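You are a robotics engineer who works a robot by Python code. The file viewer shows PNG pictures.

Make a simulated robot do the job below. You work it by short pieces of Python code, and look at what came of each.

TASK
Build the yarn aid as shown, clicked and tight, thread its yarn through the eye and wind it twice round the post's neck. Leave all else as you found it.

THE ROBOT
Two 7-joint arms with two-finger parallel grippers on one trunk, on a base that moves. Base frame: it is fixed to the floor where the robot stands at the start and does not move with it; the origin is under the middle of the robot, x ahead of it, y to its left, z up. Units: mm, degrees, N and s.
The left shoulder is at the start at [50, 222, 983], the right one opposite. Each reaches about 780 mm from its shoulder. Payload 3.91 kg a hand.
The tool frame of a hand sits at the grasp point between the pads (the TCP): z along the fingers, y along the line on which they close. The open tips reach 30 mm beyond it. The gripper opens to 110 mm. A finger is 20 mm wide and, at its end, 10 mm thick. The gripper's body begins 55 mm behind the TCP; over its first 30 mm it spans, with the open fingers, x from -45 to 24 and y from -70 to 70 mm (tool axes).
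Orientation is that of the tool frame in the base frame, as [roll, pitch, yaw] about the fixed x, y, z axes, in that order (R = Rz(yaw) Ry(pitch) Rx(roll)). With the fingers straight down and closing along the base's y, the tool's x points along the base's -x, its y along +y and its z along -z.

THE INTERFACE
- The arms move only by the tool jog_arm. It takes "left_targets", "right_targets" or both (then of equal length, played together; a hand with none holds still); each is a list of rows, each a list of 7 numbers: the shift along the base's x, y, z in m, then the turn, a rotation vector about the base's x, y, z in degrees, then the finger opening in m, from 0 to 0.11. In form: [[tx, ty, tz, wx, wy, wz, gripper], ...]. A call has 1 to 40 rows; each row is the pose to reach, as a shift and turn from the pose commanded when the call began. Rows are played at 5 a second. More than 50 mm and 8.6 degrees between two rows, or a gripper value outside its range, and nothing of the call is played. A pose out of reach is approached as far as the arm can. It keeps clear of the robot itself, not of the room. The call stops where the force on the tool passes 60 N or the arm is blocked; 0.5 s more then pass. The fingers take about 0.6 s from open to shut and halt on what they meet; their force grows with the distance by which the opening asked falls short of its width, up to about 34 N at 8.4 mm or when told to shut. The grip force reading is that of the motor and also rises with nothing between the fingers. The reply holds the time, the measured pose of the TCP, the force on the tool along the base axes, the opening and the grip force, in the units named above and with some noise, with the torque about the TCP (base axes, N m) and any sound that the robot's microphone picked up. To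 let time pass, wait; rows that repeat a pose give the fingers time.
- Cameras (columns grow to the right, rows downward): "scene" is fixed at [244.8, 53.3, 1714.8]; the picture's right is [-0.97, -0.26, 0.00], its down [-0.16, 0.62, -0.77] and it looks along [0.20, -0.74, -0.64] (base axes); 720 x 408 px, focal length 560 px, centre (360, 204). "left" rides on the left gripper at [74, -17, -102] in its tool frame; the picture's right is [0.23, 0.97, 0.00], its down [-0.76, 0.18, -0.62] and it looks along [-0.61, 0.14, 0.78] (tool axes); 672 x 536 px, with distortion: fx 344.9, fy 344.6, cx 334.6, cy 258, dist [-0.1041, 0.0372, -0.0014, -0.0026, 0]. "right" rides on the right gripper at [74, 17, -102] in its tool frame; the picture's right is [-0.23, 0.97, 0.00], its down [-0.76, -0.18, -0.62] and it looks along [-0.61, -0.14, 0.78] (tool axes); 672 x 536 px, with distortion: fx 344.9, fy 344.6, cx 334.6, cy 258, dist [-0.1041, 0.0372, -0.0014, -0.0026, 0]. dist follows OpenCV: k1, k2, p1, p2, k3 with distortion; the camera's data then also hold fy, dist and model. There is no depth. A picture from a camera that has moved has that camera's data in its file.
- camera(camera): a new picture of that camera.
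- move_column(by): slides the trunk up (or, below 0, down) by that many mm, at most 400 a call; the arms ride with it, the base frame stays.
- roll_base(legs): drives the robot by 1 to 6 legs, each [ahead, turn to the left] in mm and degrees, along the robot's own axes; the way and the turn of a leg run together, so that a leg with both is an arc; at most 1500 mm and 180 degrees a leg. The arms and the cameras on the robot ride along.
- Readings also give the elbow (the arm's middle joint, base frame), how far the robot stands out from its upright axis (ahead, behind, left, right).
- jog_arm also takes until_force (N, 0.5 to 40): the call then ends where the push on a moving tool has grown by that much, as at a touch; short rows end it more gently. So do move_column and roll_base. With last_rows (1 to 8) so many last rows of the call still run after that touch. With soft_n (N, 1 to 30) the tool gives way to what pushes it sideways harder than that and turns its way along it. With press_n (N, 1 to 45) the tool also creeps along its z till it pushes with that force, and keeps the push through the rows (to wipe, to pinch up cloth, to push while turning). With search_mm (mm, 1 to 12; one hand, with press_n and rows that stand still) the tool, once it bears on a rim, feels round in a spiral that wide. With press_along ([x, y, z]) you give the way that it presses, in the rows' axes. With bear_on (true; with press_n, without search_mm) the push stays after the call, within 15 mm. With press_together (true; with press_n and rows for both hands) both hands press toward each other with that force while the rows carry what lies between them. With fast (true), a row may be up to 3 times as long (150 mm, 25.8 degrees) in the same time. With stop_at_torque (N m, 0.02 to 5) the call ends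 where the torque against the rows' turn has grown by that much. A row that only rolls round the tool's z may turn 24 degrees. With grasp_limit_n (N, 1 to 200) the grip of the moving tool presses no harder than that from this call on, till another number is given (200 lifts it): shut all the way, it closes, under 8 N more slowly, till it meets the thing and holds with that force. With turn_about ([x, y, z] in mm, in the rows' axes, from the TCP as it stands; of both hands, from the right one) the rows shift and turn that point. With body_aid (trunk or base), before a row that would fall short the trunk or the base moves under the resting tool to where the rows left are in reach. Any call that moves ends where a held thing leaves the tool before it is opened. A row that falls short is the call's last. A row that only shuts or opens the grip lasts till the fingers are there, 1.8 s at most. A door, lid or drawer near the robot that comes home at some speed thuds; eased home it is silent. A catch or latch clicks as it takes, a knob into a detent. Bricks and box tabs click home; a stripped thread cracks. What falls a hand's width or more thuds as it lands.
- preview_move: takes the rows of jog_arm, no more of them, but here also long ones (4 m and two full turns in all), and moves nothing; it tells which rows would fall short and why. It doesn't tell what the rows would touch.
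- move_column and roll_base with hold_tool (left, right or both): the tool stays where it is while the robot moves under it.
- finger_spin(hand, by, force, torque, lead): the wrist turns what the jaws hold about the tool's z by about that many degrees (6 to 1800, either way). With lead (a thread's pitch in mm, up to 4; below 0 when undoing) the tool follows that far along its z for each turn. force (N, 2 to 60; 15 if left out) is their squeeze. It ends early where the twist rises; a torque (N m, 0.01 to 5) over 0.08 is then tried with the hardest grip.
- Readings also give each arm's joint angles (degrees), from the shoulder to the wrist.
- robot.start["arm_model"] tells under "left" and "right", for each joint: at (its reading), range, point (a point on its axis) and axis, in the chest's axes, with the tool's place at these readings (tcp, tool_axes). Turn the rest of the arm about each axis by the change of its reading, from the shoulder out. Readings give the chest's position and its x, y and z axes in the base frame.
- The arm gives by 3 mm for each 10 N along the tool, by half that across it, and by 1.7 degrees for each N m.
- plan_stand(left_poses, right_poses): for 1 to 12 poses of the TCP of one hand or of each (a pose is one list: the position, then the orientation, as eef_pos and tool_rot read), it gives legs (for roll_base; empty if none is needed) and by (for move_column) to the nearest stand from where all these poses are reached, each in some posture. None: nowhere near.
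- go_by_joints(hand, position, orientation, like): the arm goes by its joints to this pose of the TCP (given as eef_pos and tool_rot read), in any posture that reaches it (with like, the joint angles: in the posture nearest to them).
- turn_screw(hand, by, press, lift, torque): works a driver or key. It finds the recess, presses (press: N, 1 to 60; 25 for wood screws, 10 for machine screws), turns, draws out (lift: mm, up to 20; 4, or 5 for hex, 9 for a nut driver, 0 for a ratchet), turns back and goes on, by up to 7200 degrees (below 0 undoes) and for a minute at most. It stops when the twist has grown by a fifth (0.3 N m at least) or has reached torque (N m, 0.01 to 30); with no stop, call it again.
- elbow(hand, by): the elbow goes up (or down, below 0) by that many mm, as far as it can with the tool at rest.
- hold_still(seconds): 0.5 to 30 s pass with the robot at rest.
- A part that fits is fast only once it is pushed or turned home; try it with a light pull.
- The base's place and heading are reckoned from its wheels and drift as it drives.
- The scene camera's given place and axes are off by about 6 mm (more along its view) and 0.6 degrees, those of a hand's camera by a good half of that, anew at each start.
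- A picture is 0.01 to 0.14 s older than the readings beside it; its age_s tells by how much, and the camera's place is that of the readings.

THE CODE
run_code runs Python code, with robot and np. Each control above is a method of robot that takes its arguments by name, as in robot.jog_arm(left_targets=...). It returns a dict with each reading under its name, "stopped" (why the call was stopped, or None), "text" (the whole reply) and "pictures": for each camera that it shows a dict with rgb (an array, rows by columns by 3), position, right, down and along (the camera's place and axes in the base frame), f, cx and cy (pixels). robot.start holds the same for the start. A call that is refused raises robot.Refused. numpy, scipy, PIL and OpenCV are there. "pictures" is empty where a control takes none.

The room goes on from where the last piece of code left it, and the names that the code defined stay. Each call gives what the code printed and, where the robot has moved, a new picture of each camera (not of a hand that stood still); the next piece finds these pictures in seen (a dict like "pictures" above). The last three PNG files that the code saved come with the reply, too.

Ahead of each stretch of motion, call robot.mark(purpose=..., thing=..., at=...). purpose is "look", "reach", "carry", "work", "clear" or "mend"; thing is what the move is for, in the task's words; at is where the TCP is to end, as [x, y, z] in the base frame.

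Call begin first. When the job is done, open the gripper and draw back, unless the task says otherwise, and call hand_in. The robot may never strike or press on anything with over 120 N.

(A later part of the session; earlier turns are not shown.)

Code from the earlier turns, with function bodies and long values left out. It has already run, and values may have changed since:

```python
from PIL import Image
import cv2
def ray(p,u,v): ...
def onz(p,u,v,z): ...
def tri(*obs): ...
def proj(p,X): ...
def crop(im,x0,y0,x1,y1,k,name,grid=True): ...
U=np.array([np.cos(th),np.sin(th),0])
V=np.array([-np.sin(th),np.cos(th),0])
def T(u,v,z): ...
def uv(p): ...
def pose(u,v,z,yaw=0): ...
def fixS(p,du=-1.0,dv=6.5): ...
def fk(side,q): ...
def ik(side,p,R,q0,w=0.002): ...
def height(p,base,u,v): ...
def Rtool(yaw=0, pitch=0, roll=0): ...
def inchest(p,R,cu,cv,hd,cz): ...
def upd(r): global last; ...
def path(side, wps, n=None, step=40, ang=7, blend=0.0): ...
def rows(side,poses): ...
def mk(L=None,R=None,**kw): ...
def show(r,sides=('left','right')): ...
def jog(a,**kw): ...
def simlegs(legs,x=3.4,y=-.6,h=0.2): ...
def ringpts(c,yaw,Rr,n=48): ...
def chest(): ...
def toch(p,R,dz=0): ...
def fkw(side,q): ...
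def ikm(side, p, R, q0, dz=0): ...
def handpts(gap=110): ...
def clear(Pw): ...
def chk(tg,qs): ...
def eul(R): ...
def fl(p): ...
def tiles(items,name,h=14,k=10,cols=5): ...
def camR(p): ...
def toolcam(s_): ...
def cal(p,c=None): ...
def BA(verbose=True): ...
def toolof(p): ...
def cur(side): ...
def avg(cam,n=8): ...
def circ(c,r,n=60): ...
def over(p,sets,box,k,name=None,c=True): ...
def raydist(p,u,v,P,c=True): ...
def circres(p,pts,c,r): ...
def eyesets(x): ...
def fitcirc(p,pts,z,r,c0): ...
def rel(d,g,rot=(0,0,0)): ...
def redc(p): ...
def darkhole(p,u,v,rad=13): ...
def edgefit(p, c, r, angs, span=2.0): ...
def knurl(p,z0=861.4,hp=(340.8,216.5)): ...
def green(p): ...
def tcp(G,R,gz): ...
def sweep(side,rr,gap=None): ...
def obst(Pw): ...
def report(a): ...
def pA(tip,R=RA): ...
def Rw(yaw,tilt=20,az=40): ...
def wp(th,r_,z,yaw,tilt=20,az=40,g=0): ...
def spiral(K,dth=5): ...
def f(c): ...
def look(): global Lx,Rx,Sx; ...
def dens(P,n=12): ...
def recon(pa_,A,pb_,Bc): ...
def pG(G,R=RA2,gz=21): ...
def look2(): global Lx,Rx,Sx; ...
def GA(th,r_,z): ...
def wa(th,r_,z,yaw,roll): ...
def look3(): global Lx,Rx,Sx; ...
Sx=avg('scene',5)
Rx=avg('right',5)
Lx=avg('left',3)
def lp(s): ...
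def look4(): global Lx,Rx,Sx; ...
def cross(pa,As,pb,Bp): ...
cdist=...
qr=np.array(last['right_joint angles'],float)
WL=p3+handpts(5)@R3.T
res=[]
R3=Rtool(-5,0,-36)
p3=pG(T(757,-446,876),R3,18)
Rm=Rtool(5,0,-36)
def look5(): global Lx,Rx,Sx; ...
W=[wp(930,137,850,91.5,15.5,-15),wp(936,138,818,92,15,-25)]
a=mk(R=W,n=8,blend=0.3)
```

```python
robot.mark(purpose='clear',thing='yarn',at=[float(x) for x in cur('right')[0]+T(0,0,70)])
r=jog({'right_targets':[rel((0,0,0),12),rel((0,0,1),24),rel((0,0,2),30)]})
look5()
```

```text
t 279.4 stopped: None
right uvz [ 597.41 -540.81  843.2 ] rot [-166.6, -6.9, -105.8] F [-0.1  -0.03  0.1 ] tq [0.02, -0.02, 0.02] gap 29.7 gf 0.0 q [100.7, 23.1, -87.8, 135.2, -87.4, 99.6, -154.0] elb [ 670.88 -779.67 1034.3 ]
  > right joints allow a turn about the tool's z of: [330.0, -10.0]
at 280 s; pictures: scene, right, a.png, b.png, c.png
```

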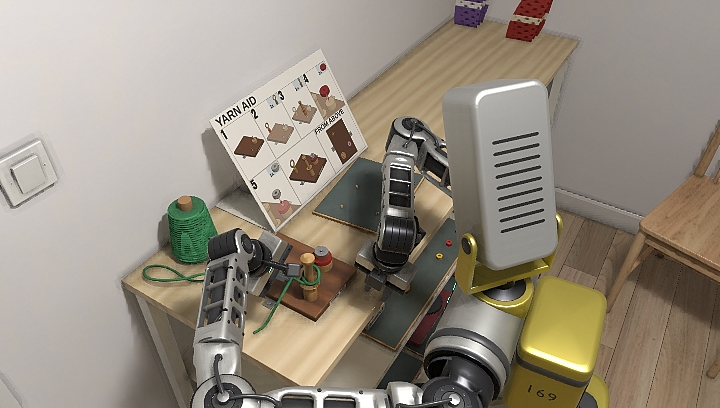

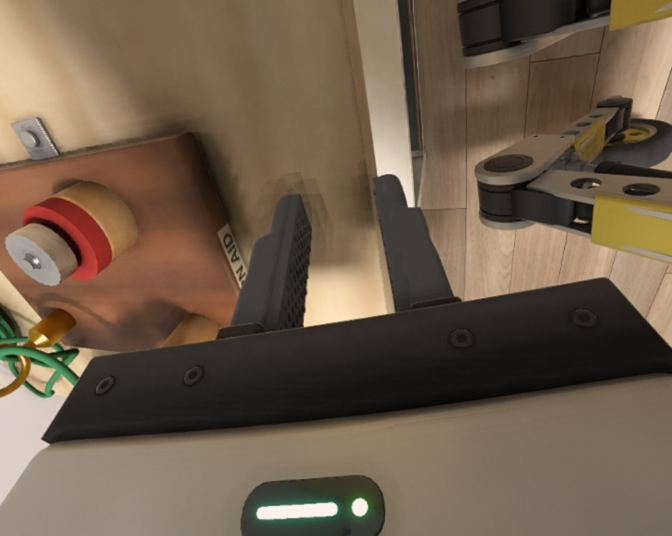

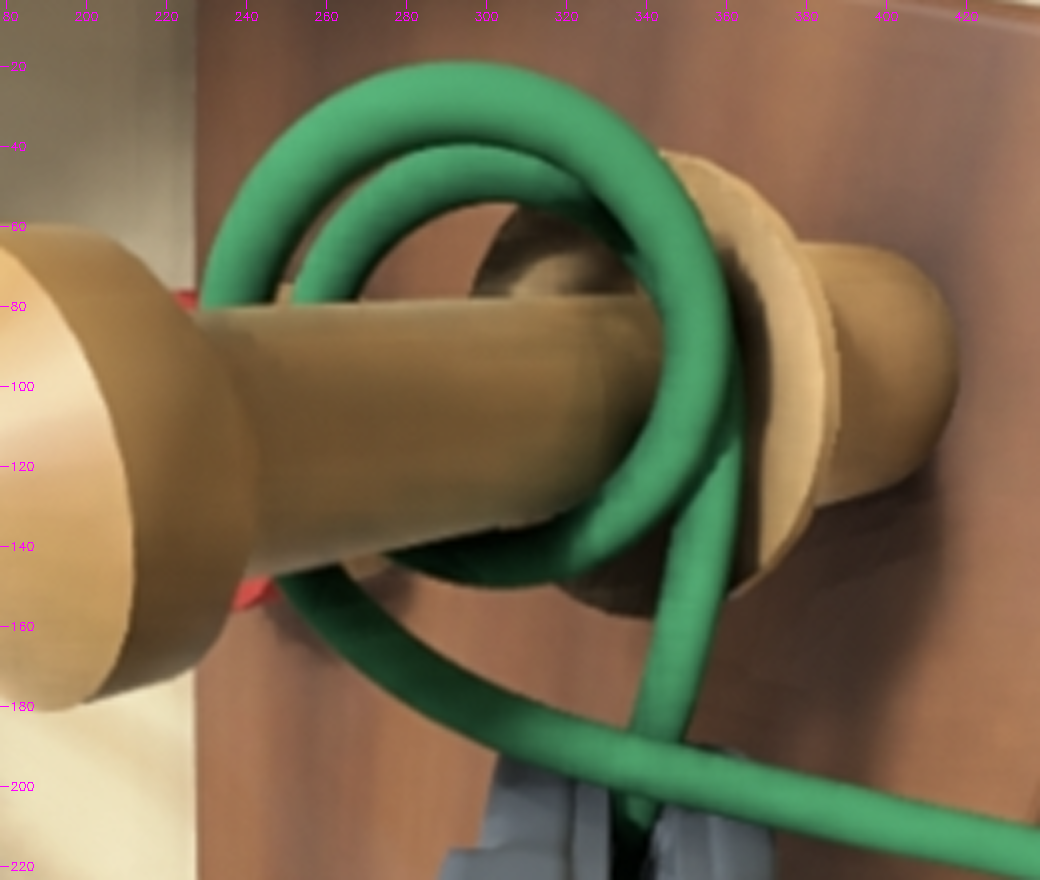

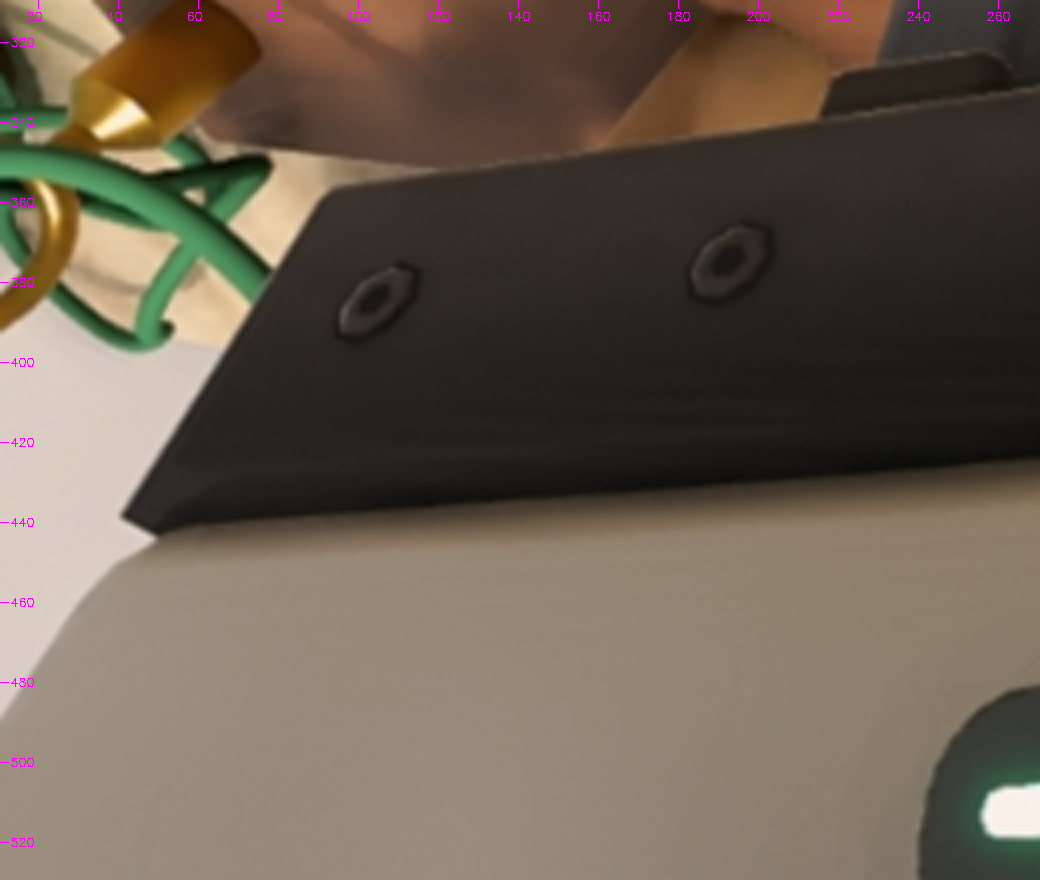

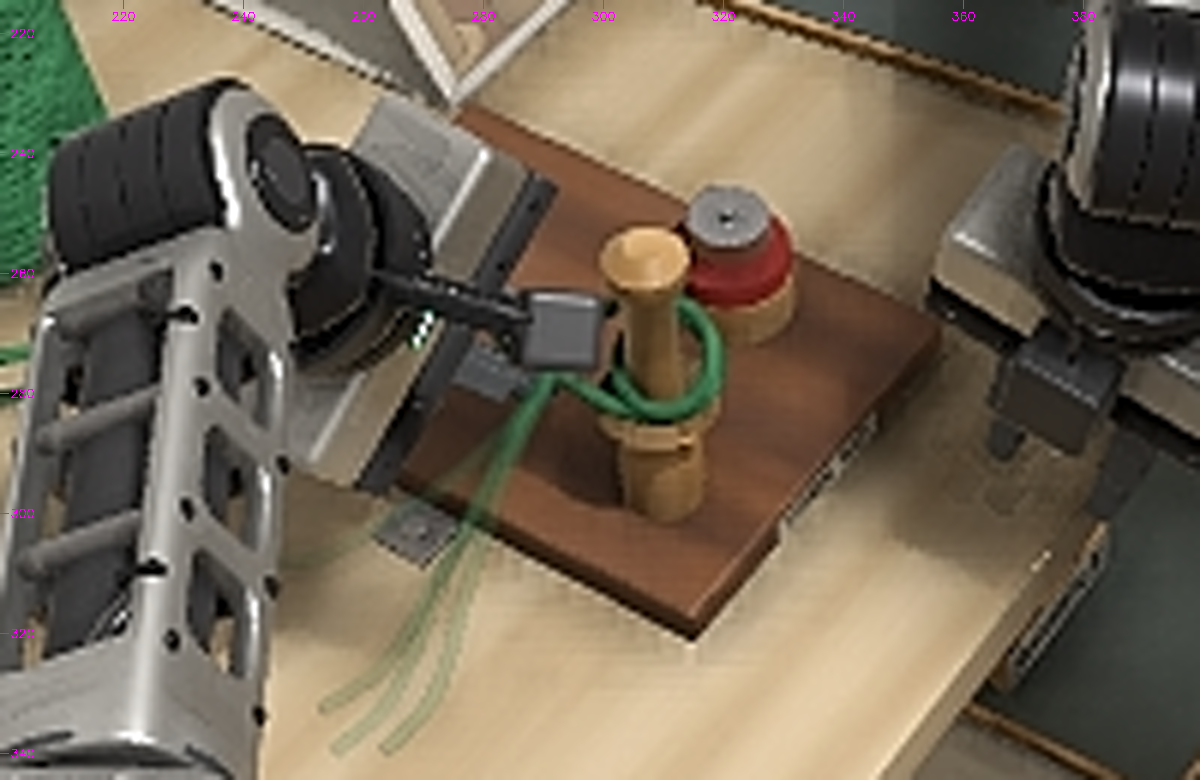

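```python
ims=[];import time
for i in range(12):
    rr_=robot.camera(camera='scene');p_=rr_['pictures']['scene'];ims.append((rr_.get('clock'),p_['rgb'][250:350,230:335]))
print([x[0] for x in ims])
Image.fromarray(cv2.resize(np.vstack([np.hstack([x[1] for x in ims[i:i+4]]) for i in(0,4,8)]),None,fx=3,fy=3,interpolation=cv2.INTER_CUBIC)).save('a.png')
Lx=avg('left',1);crop(Lx,130,0,672,330,2.4,'b.png')
Sx=avg('scene',1);crop(Sx,225,240,345,350,9,'c.png')
```

```text
[None, None, None, None, None, None, None, None, None, None, None, None]
at 280 s; pictures: a.png, b.png, c.png
```

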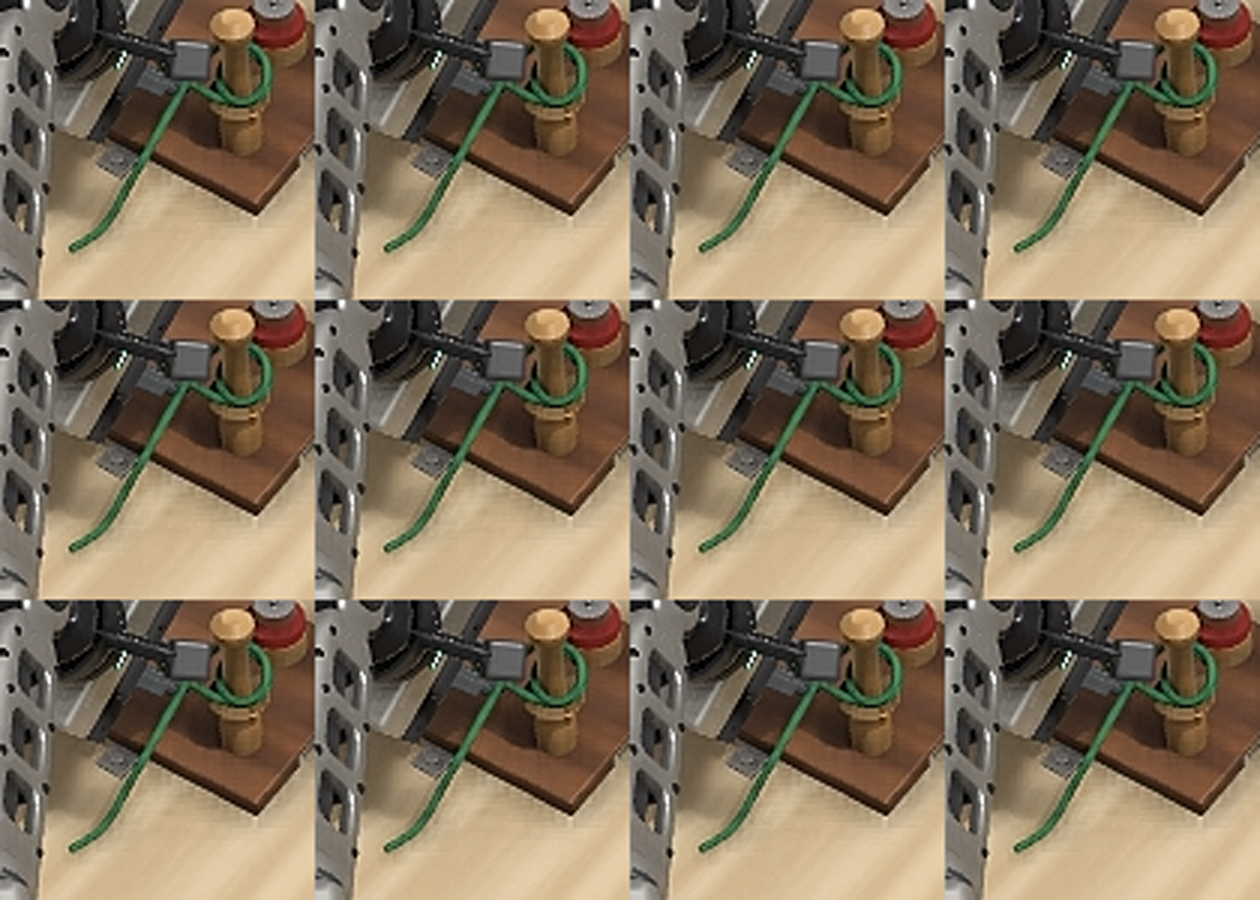

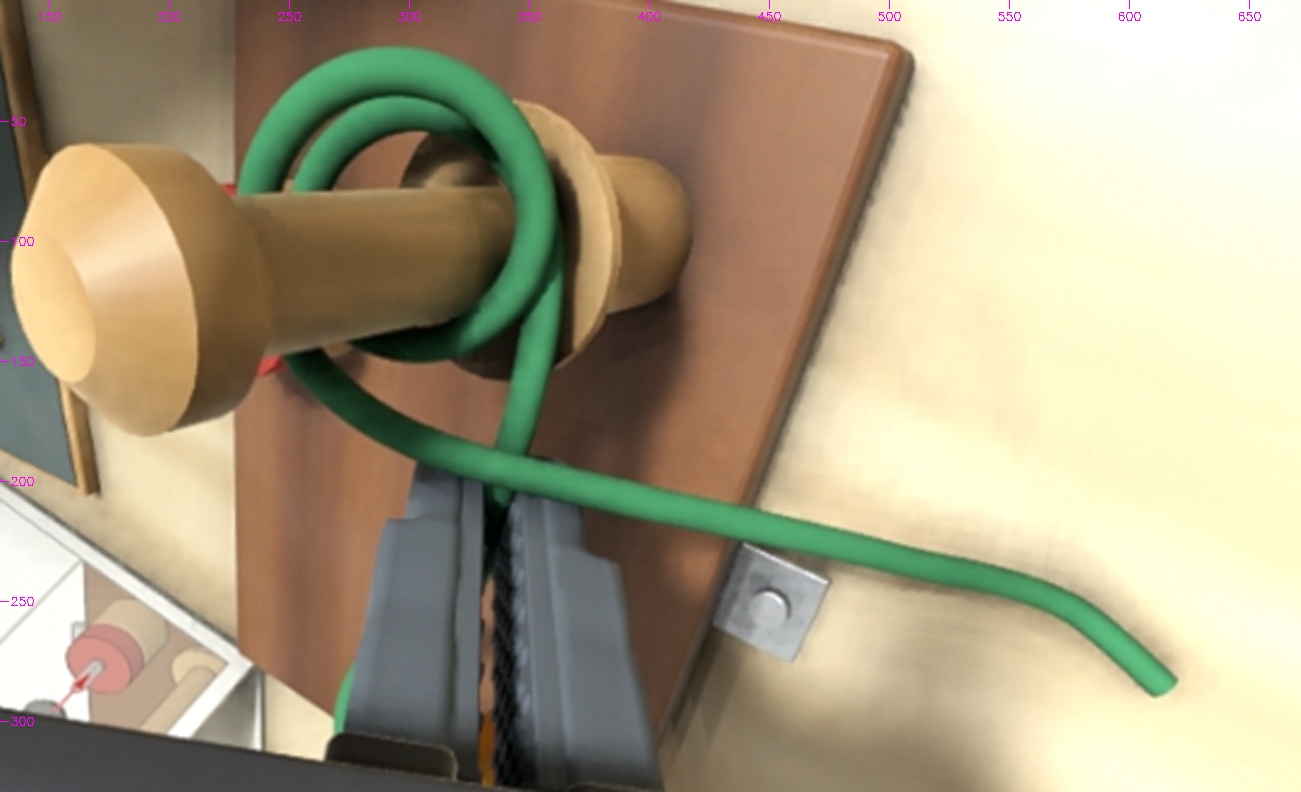

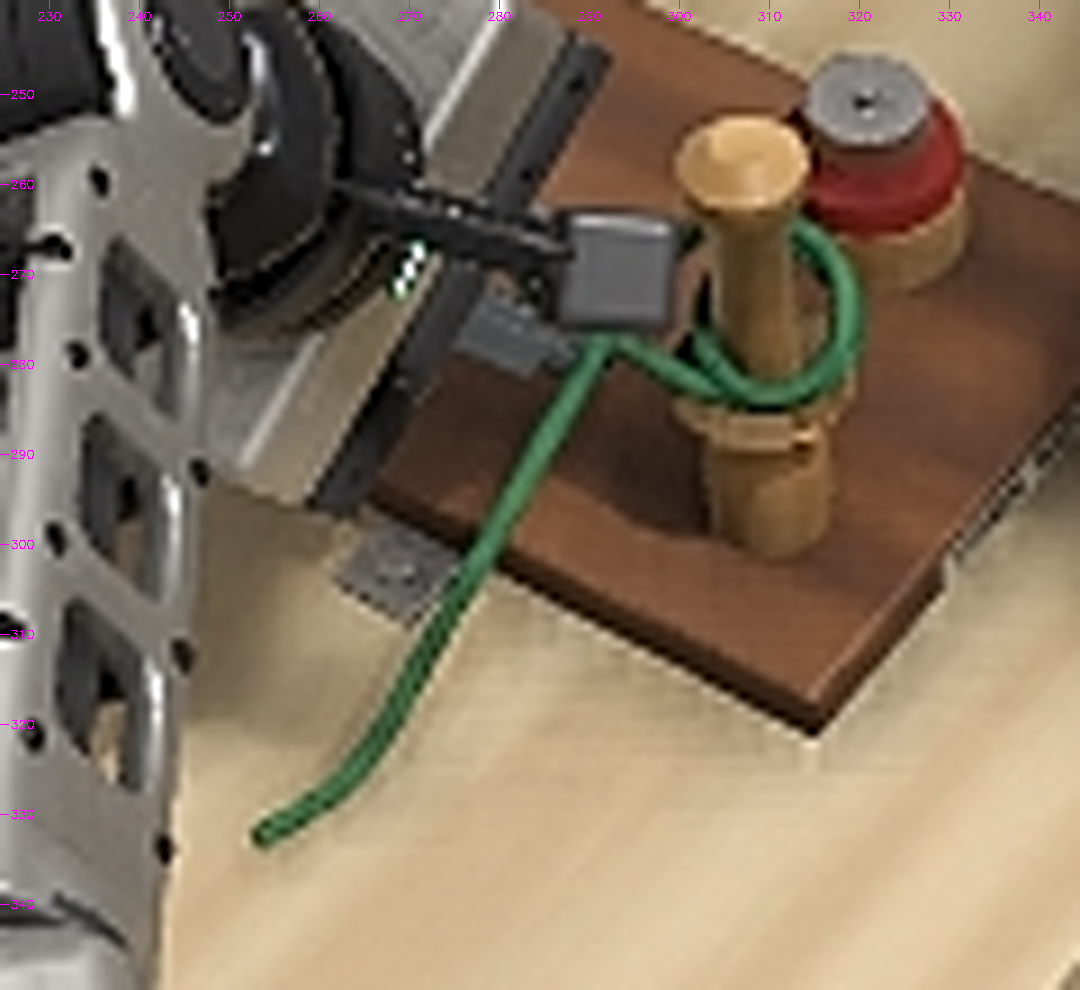

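```python
pics={k:v for k,v in globals().items() if isinstance(v,dict) and 'rgb' in v}
print({k:(v.get('side'),uv(np.array(v['position'])).round().tolist()) for k,v in pics.items()})
st=robot.start['pictures']['scene']
crop(st,110,170,430,400,4,'a.png');crop(st,200,40,380,230,6,'b.png')
import glob,os
print(sorted(glob.glob('*.png'),key=os.path.getmtime))
```

```text
{'S0': ('scene', [219.0, 122.0, 1715.0]), 'L0': ('left', [731.0, -401.0, 1040.0]), 'S': (None, [219.0, 122.0, 1715.0]), 'L1': ('left', [169.0, 278.0, 1051.0]), 'L2': ('left', [530.0, -257.0, 1050.0]), 'S2': (None, [219.0, 122.0, 1715.0]), 'L3': ('left', [531.0, -257.0, 1050.0]), 'R4': ('right', [845.0, -661.0, 1026.0]), 'R5': ('right', [831.0, -662.0, 948.0]), 'L4': ('left', [531.0, -257.0, 1050.0]), 'R6': ('right', [876.0, -392.0, 992.0]), 'L5': ('left', [530.0, -257.0, 1050.0]), 'R7': ('right', [873.0, -386.0, 974.0]), 'L6': ('left', [531.0, -257.0, 1050.0]), 'R8': ('right', [847.0, -746.0, 1073.0]), 'L7': ('left', [530.0, -257.0, 1050.0]), 'R9': ('right', [848.0, -748.0, 1033.0]), 'R10': ('right', [731.0, -389.0, 1068.0]), 'L8': ('left', [531.0, -257.0, 1050.0]), 'L9': ('left', [530.0, -257.0, 1050.0]), 'R11': ('right', [754.0, -493.0, 1047.0]), 'R12': ('right', [780.0, -834.0, 978.0]), 'Ra': ('right', [740.0, -661.0, 971.0]), 'Rb': ('right', [740.0, -661.0, 971.0]), 'S3': ('scene', [219.0, 122.0, 1715.0]), 'R13': ('right', [845.0, -781.0, 944.0]), 'S4': ('scene', [219.0, 122.0, 1715.0]), 'R14': ('right', [853.0, -776.0, 945.0]), 'R15': ('right', [763.0, -476.0, 1002.0]), 'L10': ('left', [530.0, -257.0, 1050.0]), 'R16': ('right', [764.0, -473.0, 970.0]), 'pc': ('left', [655.0, -606.0, 969.0]), 'R17': ('right', [740.0, -661.0, 971.0]), 'R18': ('right', [734.0, -664.0, 947.0]), 'R19': ('right', [735.0, -663.0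, 948.0]), 'R20': ('right', [765.0, -475.0, 1008.0]), 'R21': ('right', [762.0, -474.0, 988.0]), 'R22': ('right', [722.0, -620.0, 982.0]), 'R23': ('right', [768.0, -474.0, 982.0]), 'S5': ('scene', [219.0, 122.0, 1715.0]), 'R24': ('right', [768.0, -475.0, 982.0]), 'R25': ('right', [770.0, -476.0, 982.0]), 'R26': ('right', [773.0, -476.0, 983.0]), 'L11': ('left', [531.0, -257.0, 1050.0]), 'La': ('left', [655.0, -608.0, 973.0]), 'L12': ('left', [655.0, -608.0, 973.0]), 'R27': ('right', [830.0, -732.0, 1042.0]), 'L13': ('left', [652.0, -609.0, 931.0]), 'L14': ('left', [652.0, -609.0, 931.0]), 'L15': ('left', [631.0, -565.0, 1017.0]), 'L16': ('left', [837.0, -388.0, 978.0]), 'R28': ('right', [810.0, -604.0, 1010.0]), 'S6': ('scene', [219.0, 122.0, 1715.0]), 'L17': ('left', [797.0, -381.0, 976.0]), 'R29': ('right', [810.0, -605.0, 1010.0]), 'L18': ('left', [797.0, -381.0, 977.0]), 'R30': ('right', [841.0, -565.0, 971.0]), 'R31': ('right', [838.0, -566.0, 971.0]), 'S7': ('scene', [219.0, 122.0, 1715.0]), 'L19': ('left', [663.0, 46.0, 1024.0]), 'R32': ('right', [610.0, -619.0, 1021.0]), 'Sx': ('scene', [219.0, 122.0, 1715.0]), 'Lx': ('left', [687.0, -385.0, 982.0]), 'Rx': ('right', [560.0, -603.0, 946.0]), 'cL': ('left', [872.0, -385.0, 1021.0]), 'cS': ('scene', [223.0, 123.0, 1718.0]), 'cR': ('right', [557.0, -578.0, 984.0]), 'p_': (None, [219.0, 122.0, 1715.0])}
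['c.png', 'a.png', 'b.png']
at 280 s; pictures: a.png, b.png
```

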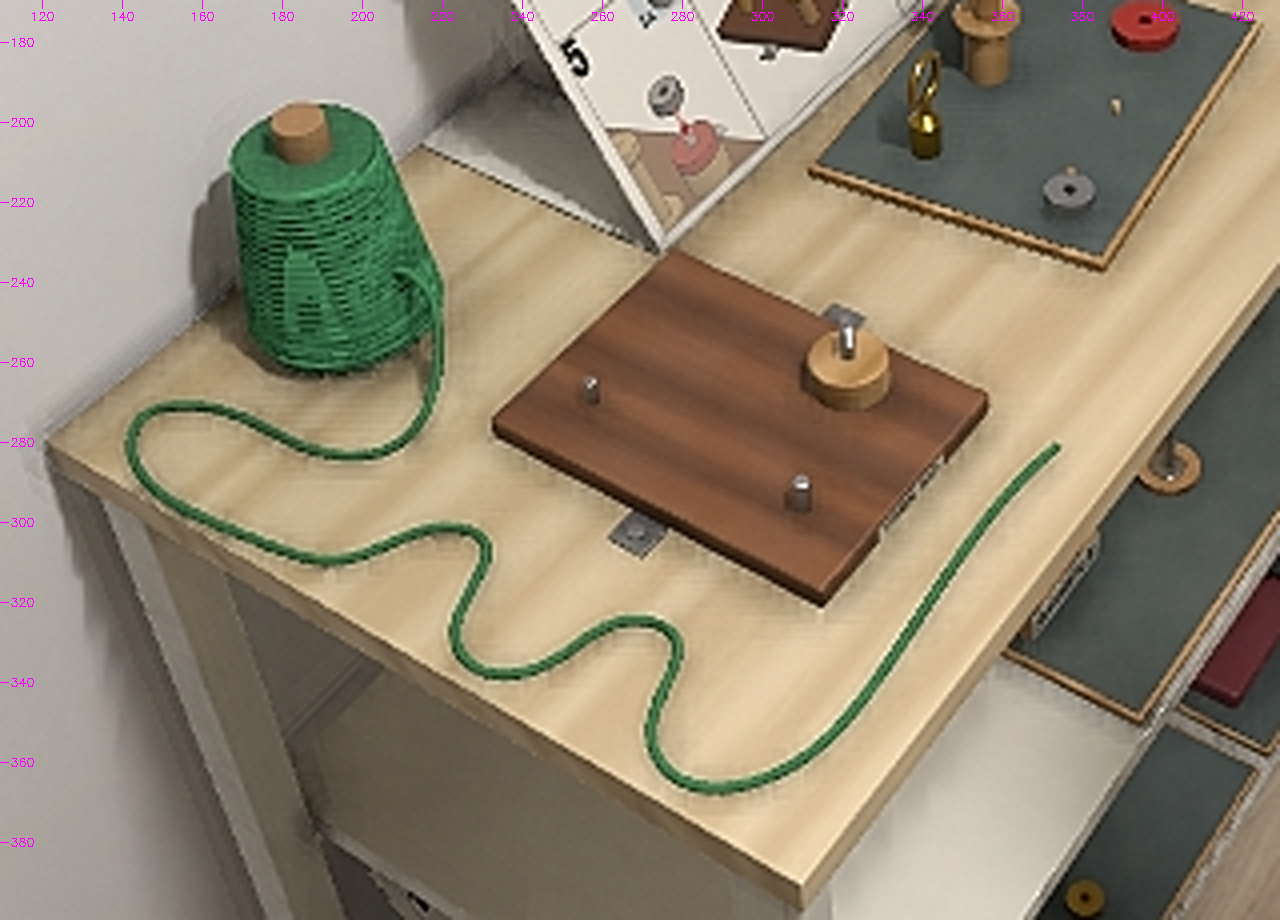

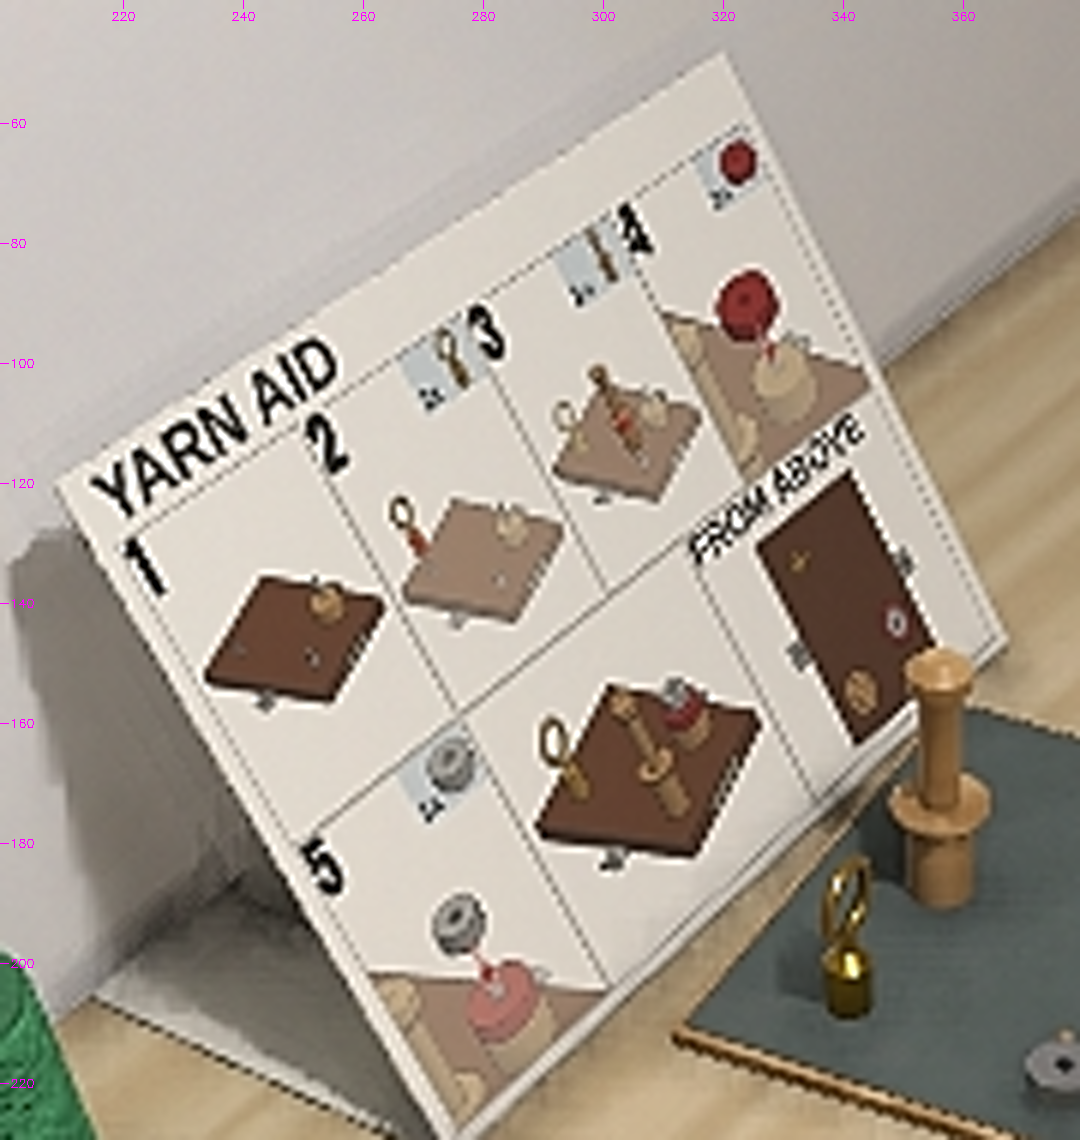

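```python
Lx=avg('left',10);Sx=avg('scene',12)
crop(Lx,215,10,395,230,6,'a.png');crop(Lx,330,150,640,310,4,'b.png');crop(Sx,245,250,335,340,12,'c.png')
```

```text
at 280 s; pictures: a.png, b.png, c.png
```

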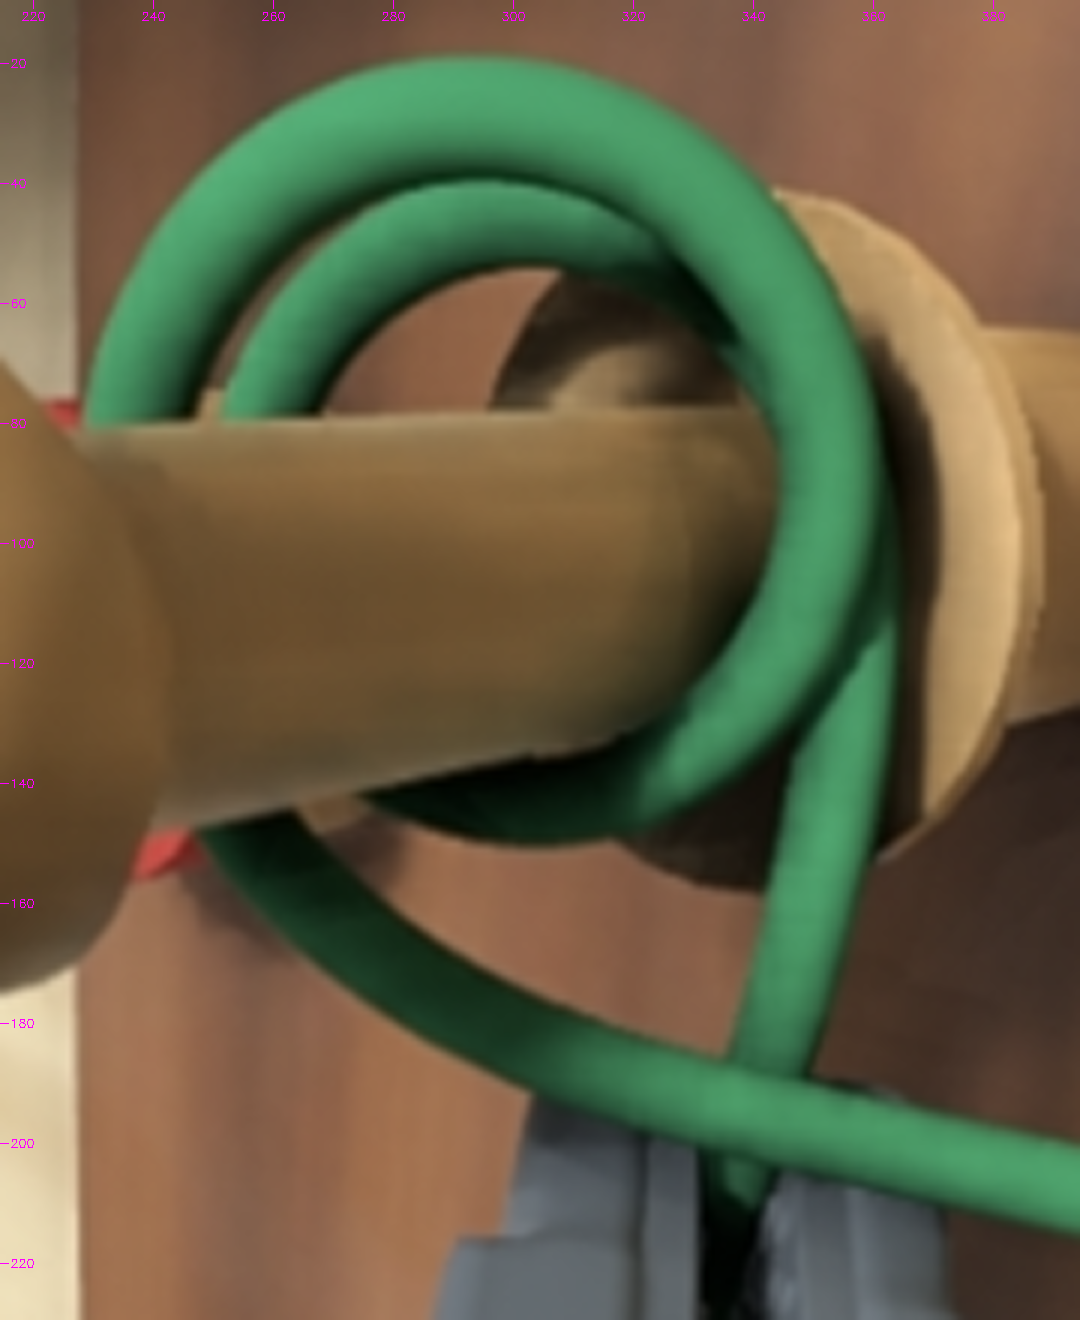

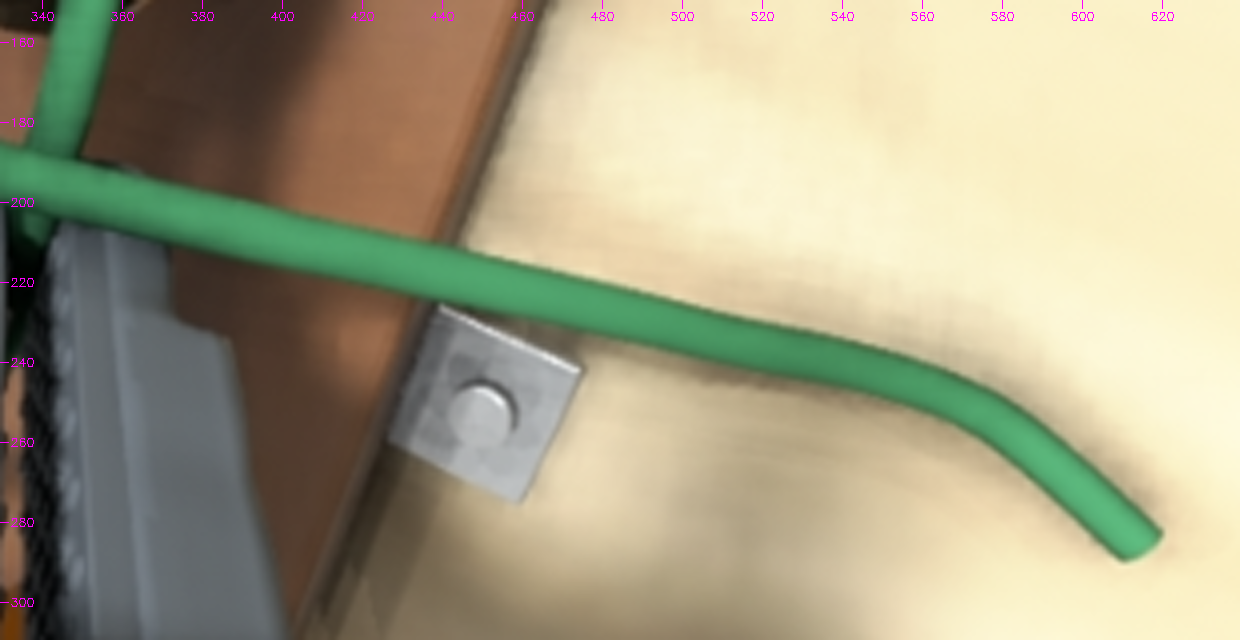

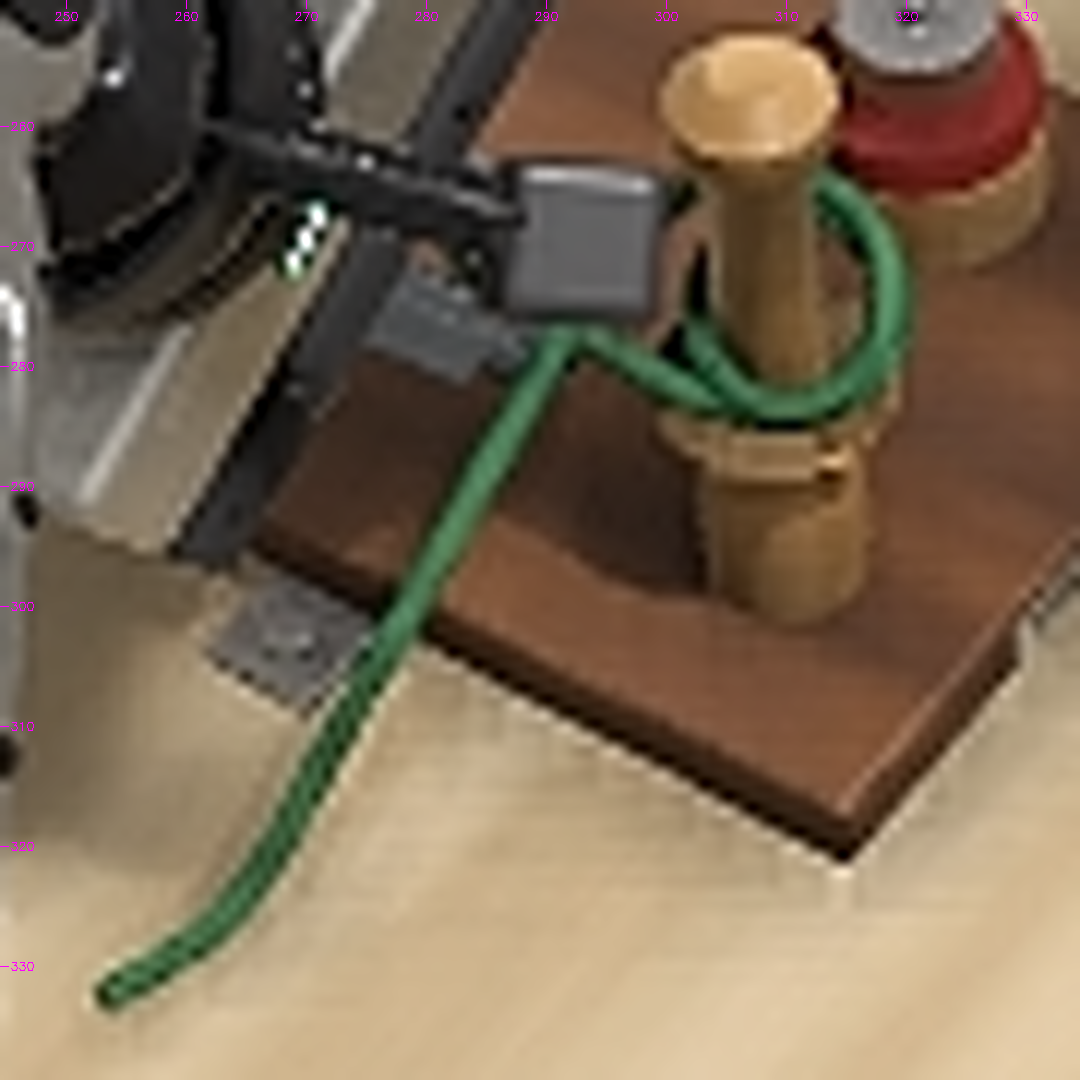

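```python
from scipy.interpolate import CubicSpline
from scipy.optimize import least_squares
f6=lambda X,Y:(215+X/6-.5,10+Y/6-.5);f4=lambda X,Y:(330+X/4-.5,150+Y/4-.5);f12=lambda X,Y:(245+X/12-.5,250+Y/12-.5)
# (pixel, depth guess, visible)
LP=[(f6(740,1190),150,1),(f6(770,1040),146,1),(f6(815,880),140,1),(f6(848,720),134,1),(f6(850,560),128,0),(f6(790,400),124,0),(f6(690,290),122,0),(f6(600,235),122,1),(f6(490,222),124,1),(f6(380,255),128,1),(f6(300,340),132,1),(f6(272,410),135,1),(f6(280,560),141,0),(f6(340,700),143,0),(f6(420,775),141,0),(f6(530,803),138,1),(f6(640,775),133,1),(f6(740,690),126,1),(f6(810,570),119,1),(f6(828,450),113,1),(f6(790,320),108,1),(f6(700,200),105,1),(f6(590,135),104,1),(f6(470,117),105,1),(f6(340,150),108,1),(f6(220,250),114,1),(f6(140,420),122,1),(f6(150,620),130,0),(f6(255,830),136,1),(f6(340,915),139,1),(f6(450,995),141,1),(f6(580,1060),142,1),(f6(750,1112),143,1),(f6(900,1150),144,1),(f4(300,243),146,1),(f4(500,292),150,1),(f4(700,338),153,1),(f4(880,378),155,1),(f4(980,412),155,1),(f4(1060,470),152,1),(f4(1143,545),148,1)]
SP=[f12(*x) for x in[(600,340),(680,388),(740,412),(790,410),(860,375),(890,300),(870,225),(820,185),(695,330),(730,385),(698,270),(680,195),(570,340),(520,420),(470,495),(410,610),(350,720),(300,810),(240,905),(180,955),(105,995)]]
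cL=cal(Lx);cS=cal(Sx)
def atdepth(c,px,dz):
    o,d_=ray(c,*px);return o+d_*dz/(d_@c['along'])
X0=np.array([atdepth(cL,p_,dz) for p_,dz,_ in LP])
def curve(X,n=8):
    s=np.r_[0,np.cumsum(np.linalg.norm(np.diff(X,axis=0),axis=1))];cs=CubicSpline(s,X);tt=np.linspace(0,s[-1],len(X)*n);return cs,s,tt
vis=np.array([x[2] for x in LP]);PX=np.array([x[0] for x in LP])
def resid(x):
    X=x.reshape(-1,3);cs,s,tt=curve(X);C=cs(tt)
    r1=((proj(cL,X)-PX)*np.where(vis,1,.08)[:,None]).ravel()
    pS=proj(cS,C);r2=[np.sqrt(((pS-np.array(q))**2).sum(1).min()+.01)*2.5 for q in SP]
    r2b=(proj(cS,X[-1])[0]-SP[-1])*2.5
    k=cs(s,2);r3=(np.diff(k,axis=0)/np.sqrt(np.diff(s))[:,None]).ravel()*160
    Q=np.stack([C@U,C@V,C[:,2]],1);rr_=np.hypot(Q[:,0]-715.3,Q[:,1]+462.6);r4=np.maximum(11.7-rr_,0)*1.0
    r5=((X-X0)@cL['along'])*0.08
    r6=(X[0]-(cur_l[0]+cur_l[1]@np.array([8,0,18.])))@cL['along']*0.5
    return np.r_[r1,r2,r2b,r3,r4,r5,r6]
cur_l=cur('left')
sol=least_squares(resid,X0.ravel(),max_nfev=40);XF=sol.x.reshape(-1,3)
cs,s,tt=curve(XF);Q=np.array([uv(x) for x in XF]);th=np.degrees(np.unwrap(np.arctan2(Q[:,1]+462.6,Q[:,0]-715.3)))
d1=cs(s,1);d2=cs(s,2);kap=np.linalg.norm(np.cross(d1,d2),axis=1)/np.linalg.norm(d1,axis=1)**3
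hd=np.degrees(np.unwrap(np.arctan2(d1@V,d1@U)))
for i in range(len(s)): print(round(s[i]),Q[i].round(0),'th',round(th[i]),'r',round(np.hypot(Q[i,0]-715.3,Q[i,1]+462.6),1),'Rc',round(1/kap[i]),'hd',round(hd[i]))
over(Lx,[cs(tt)],(200,0,640,320),3,'a.png');over(Sx,[cs(tt)],(245,250,335,340),12,'b.png')
```

```text
0 [ 750. -446.  875.] th 26 r 37.9 Rc 46 hd 179
11 [ 739. -446.  876.] th 35 r 28.9 Rc 62 hd 178
21 [ 729. -446.  874.] th 51 r 21.5 Rc 59 hd 183
30 [ 720. -447.  872.] th 73 r 16.1 Rc 35 hd 194
39 [ 712. -451.  869.] th 105 r 12.5 Rc 27 hd 212
49 [ 705. -457.  867.] th 153 r 11.7 Rc 26 hd 234
60 [ 700. -467.  865.] th 196 r 15.5 Rc 32 hd 254
68 [ 699. -475.  865.] th 217 r 20.3 Rc 33 hd 267
76 [ 700. -483.  865.] th 233 r 25.8 Rc 24 hd 284
85 [ 703. -491.  867.] th 247 r 30.6 Rc 17 hd 308
93 [ 709. -496.  868.] th 260 r 33.5 Rc 15 hd 336
98 [ 714. -497.  870.] th 267 r 34.2 Rc 15 hd 354
107 [ 723. -495.  872.] th 283 r 33.2 Rc 18 hd 388
118 [ 730. -487.  875.] th 301 r 29.0 Rc 20 hd 422
130 [ 733. -477.  878.] th 321 r 22.3 Rc 26 hd 450
143 [ 730. -464.  879.] th 355 r 14.6 Rc 31 hd 474
151 [ 725. -457.  878.] th 389 r 11.7 Rc 25 hd 490
159 [ 719. -452.  877.] th 430 r 11.7 Rc 21 hd 510
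167 [ 712. -449.  876.] th 464 r 14.0 Rc 18 hd 533
173 [ 706. -449.  876.] th 486 r 16.4 Rc 16 hd 552
180 [ 700. -452.  877.] th 505 r 19.0 Rc 16 hd 573
187 [ 695. -456.  880.] th 523 r 21.2 Rc 17 hd 598
193 [ 693. -462.  883.] th 537 r 22.2 Rc 18 hd 621
200 [ 693. -467.  887.] th 551 r 22.4 Rc 19 hd 643
207 [ 696. -473.  890.] th 567 r 21.9 Rc 21 hd 664
215 [ 701. -478.  892.] th 589 r 21.0 Rc 23 hd 683
226 [ 711. -483.  893.] th 618 r 21.0 Rc 25 hd 703
238 [ 723. -485.  890.] th 650 r 23.5 Rc 37 hd 722
253 [ 736. -482.  884.] th 677 r 28.3 Rc 35 hd 744
261 [ 742. -478.  880.] th 689 r 30.7 Rc 34 hd 759
270 [ 747. -473.  874.] th 702 r 33.0 Rc 38 hd 778
280 [ 750. -465.  868.] th 716 r 34.8 Rc 48 hd 794
293 [ 752. -455.  861.] th 732 r 37.2 Rc 103 hd 806
304 [ 752. -445.  856.] th 746 r 40.8 Rc 1006 hd 808
322 [ 753. -429.  848.] th 762 r 49.9 Rc 149 hd 808
345 [ 754. -410.  835.] th 774 r 65.3 Rc 169 hd 803
372 [ 756. -389.  818.] th 781 r 83.9 Rc 106 hd 807
395 [ 757. -369.  806.] th 786 r 101.8 Rc 54 hd 810
407 [ 757. -358.  803.] th 788 r 112.8 Rc 39 hd 803
418 [ 759. -347.  803.] th 789 r 123.5 Rc 49 hd 795
429 [ 763. -336.  805.] th 789 r 135.1 Rc 59 hd 790
at 280 s; pictures: a.png, b.png
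```

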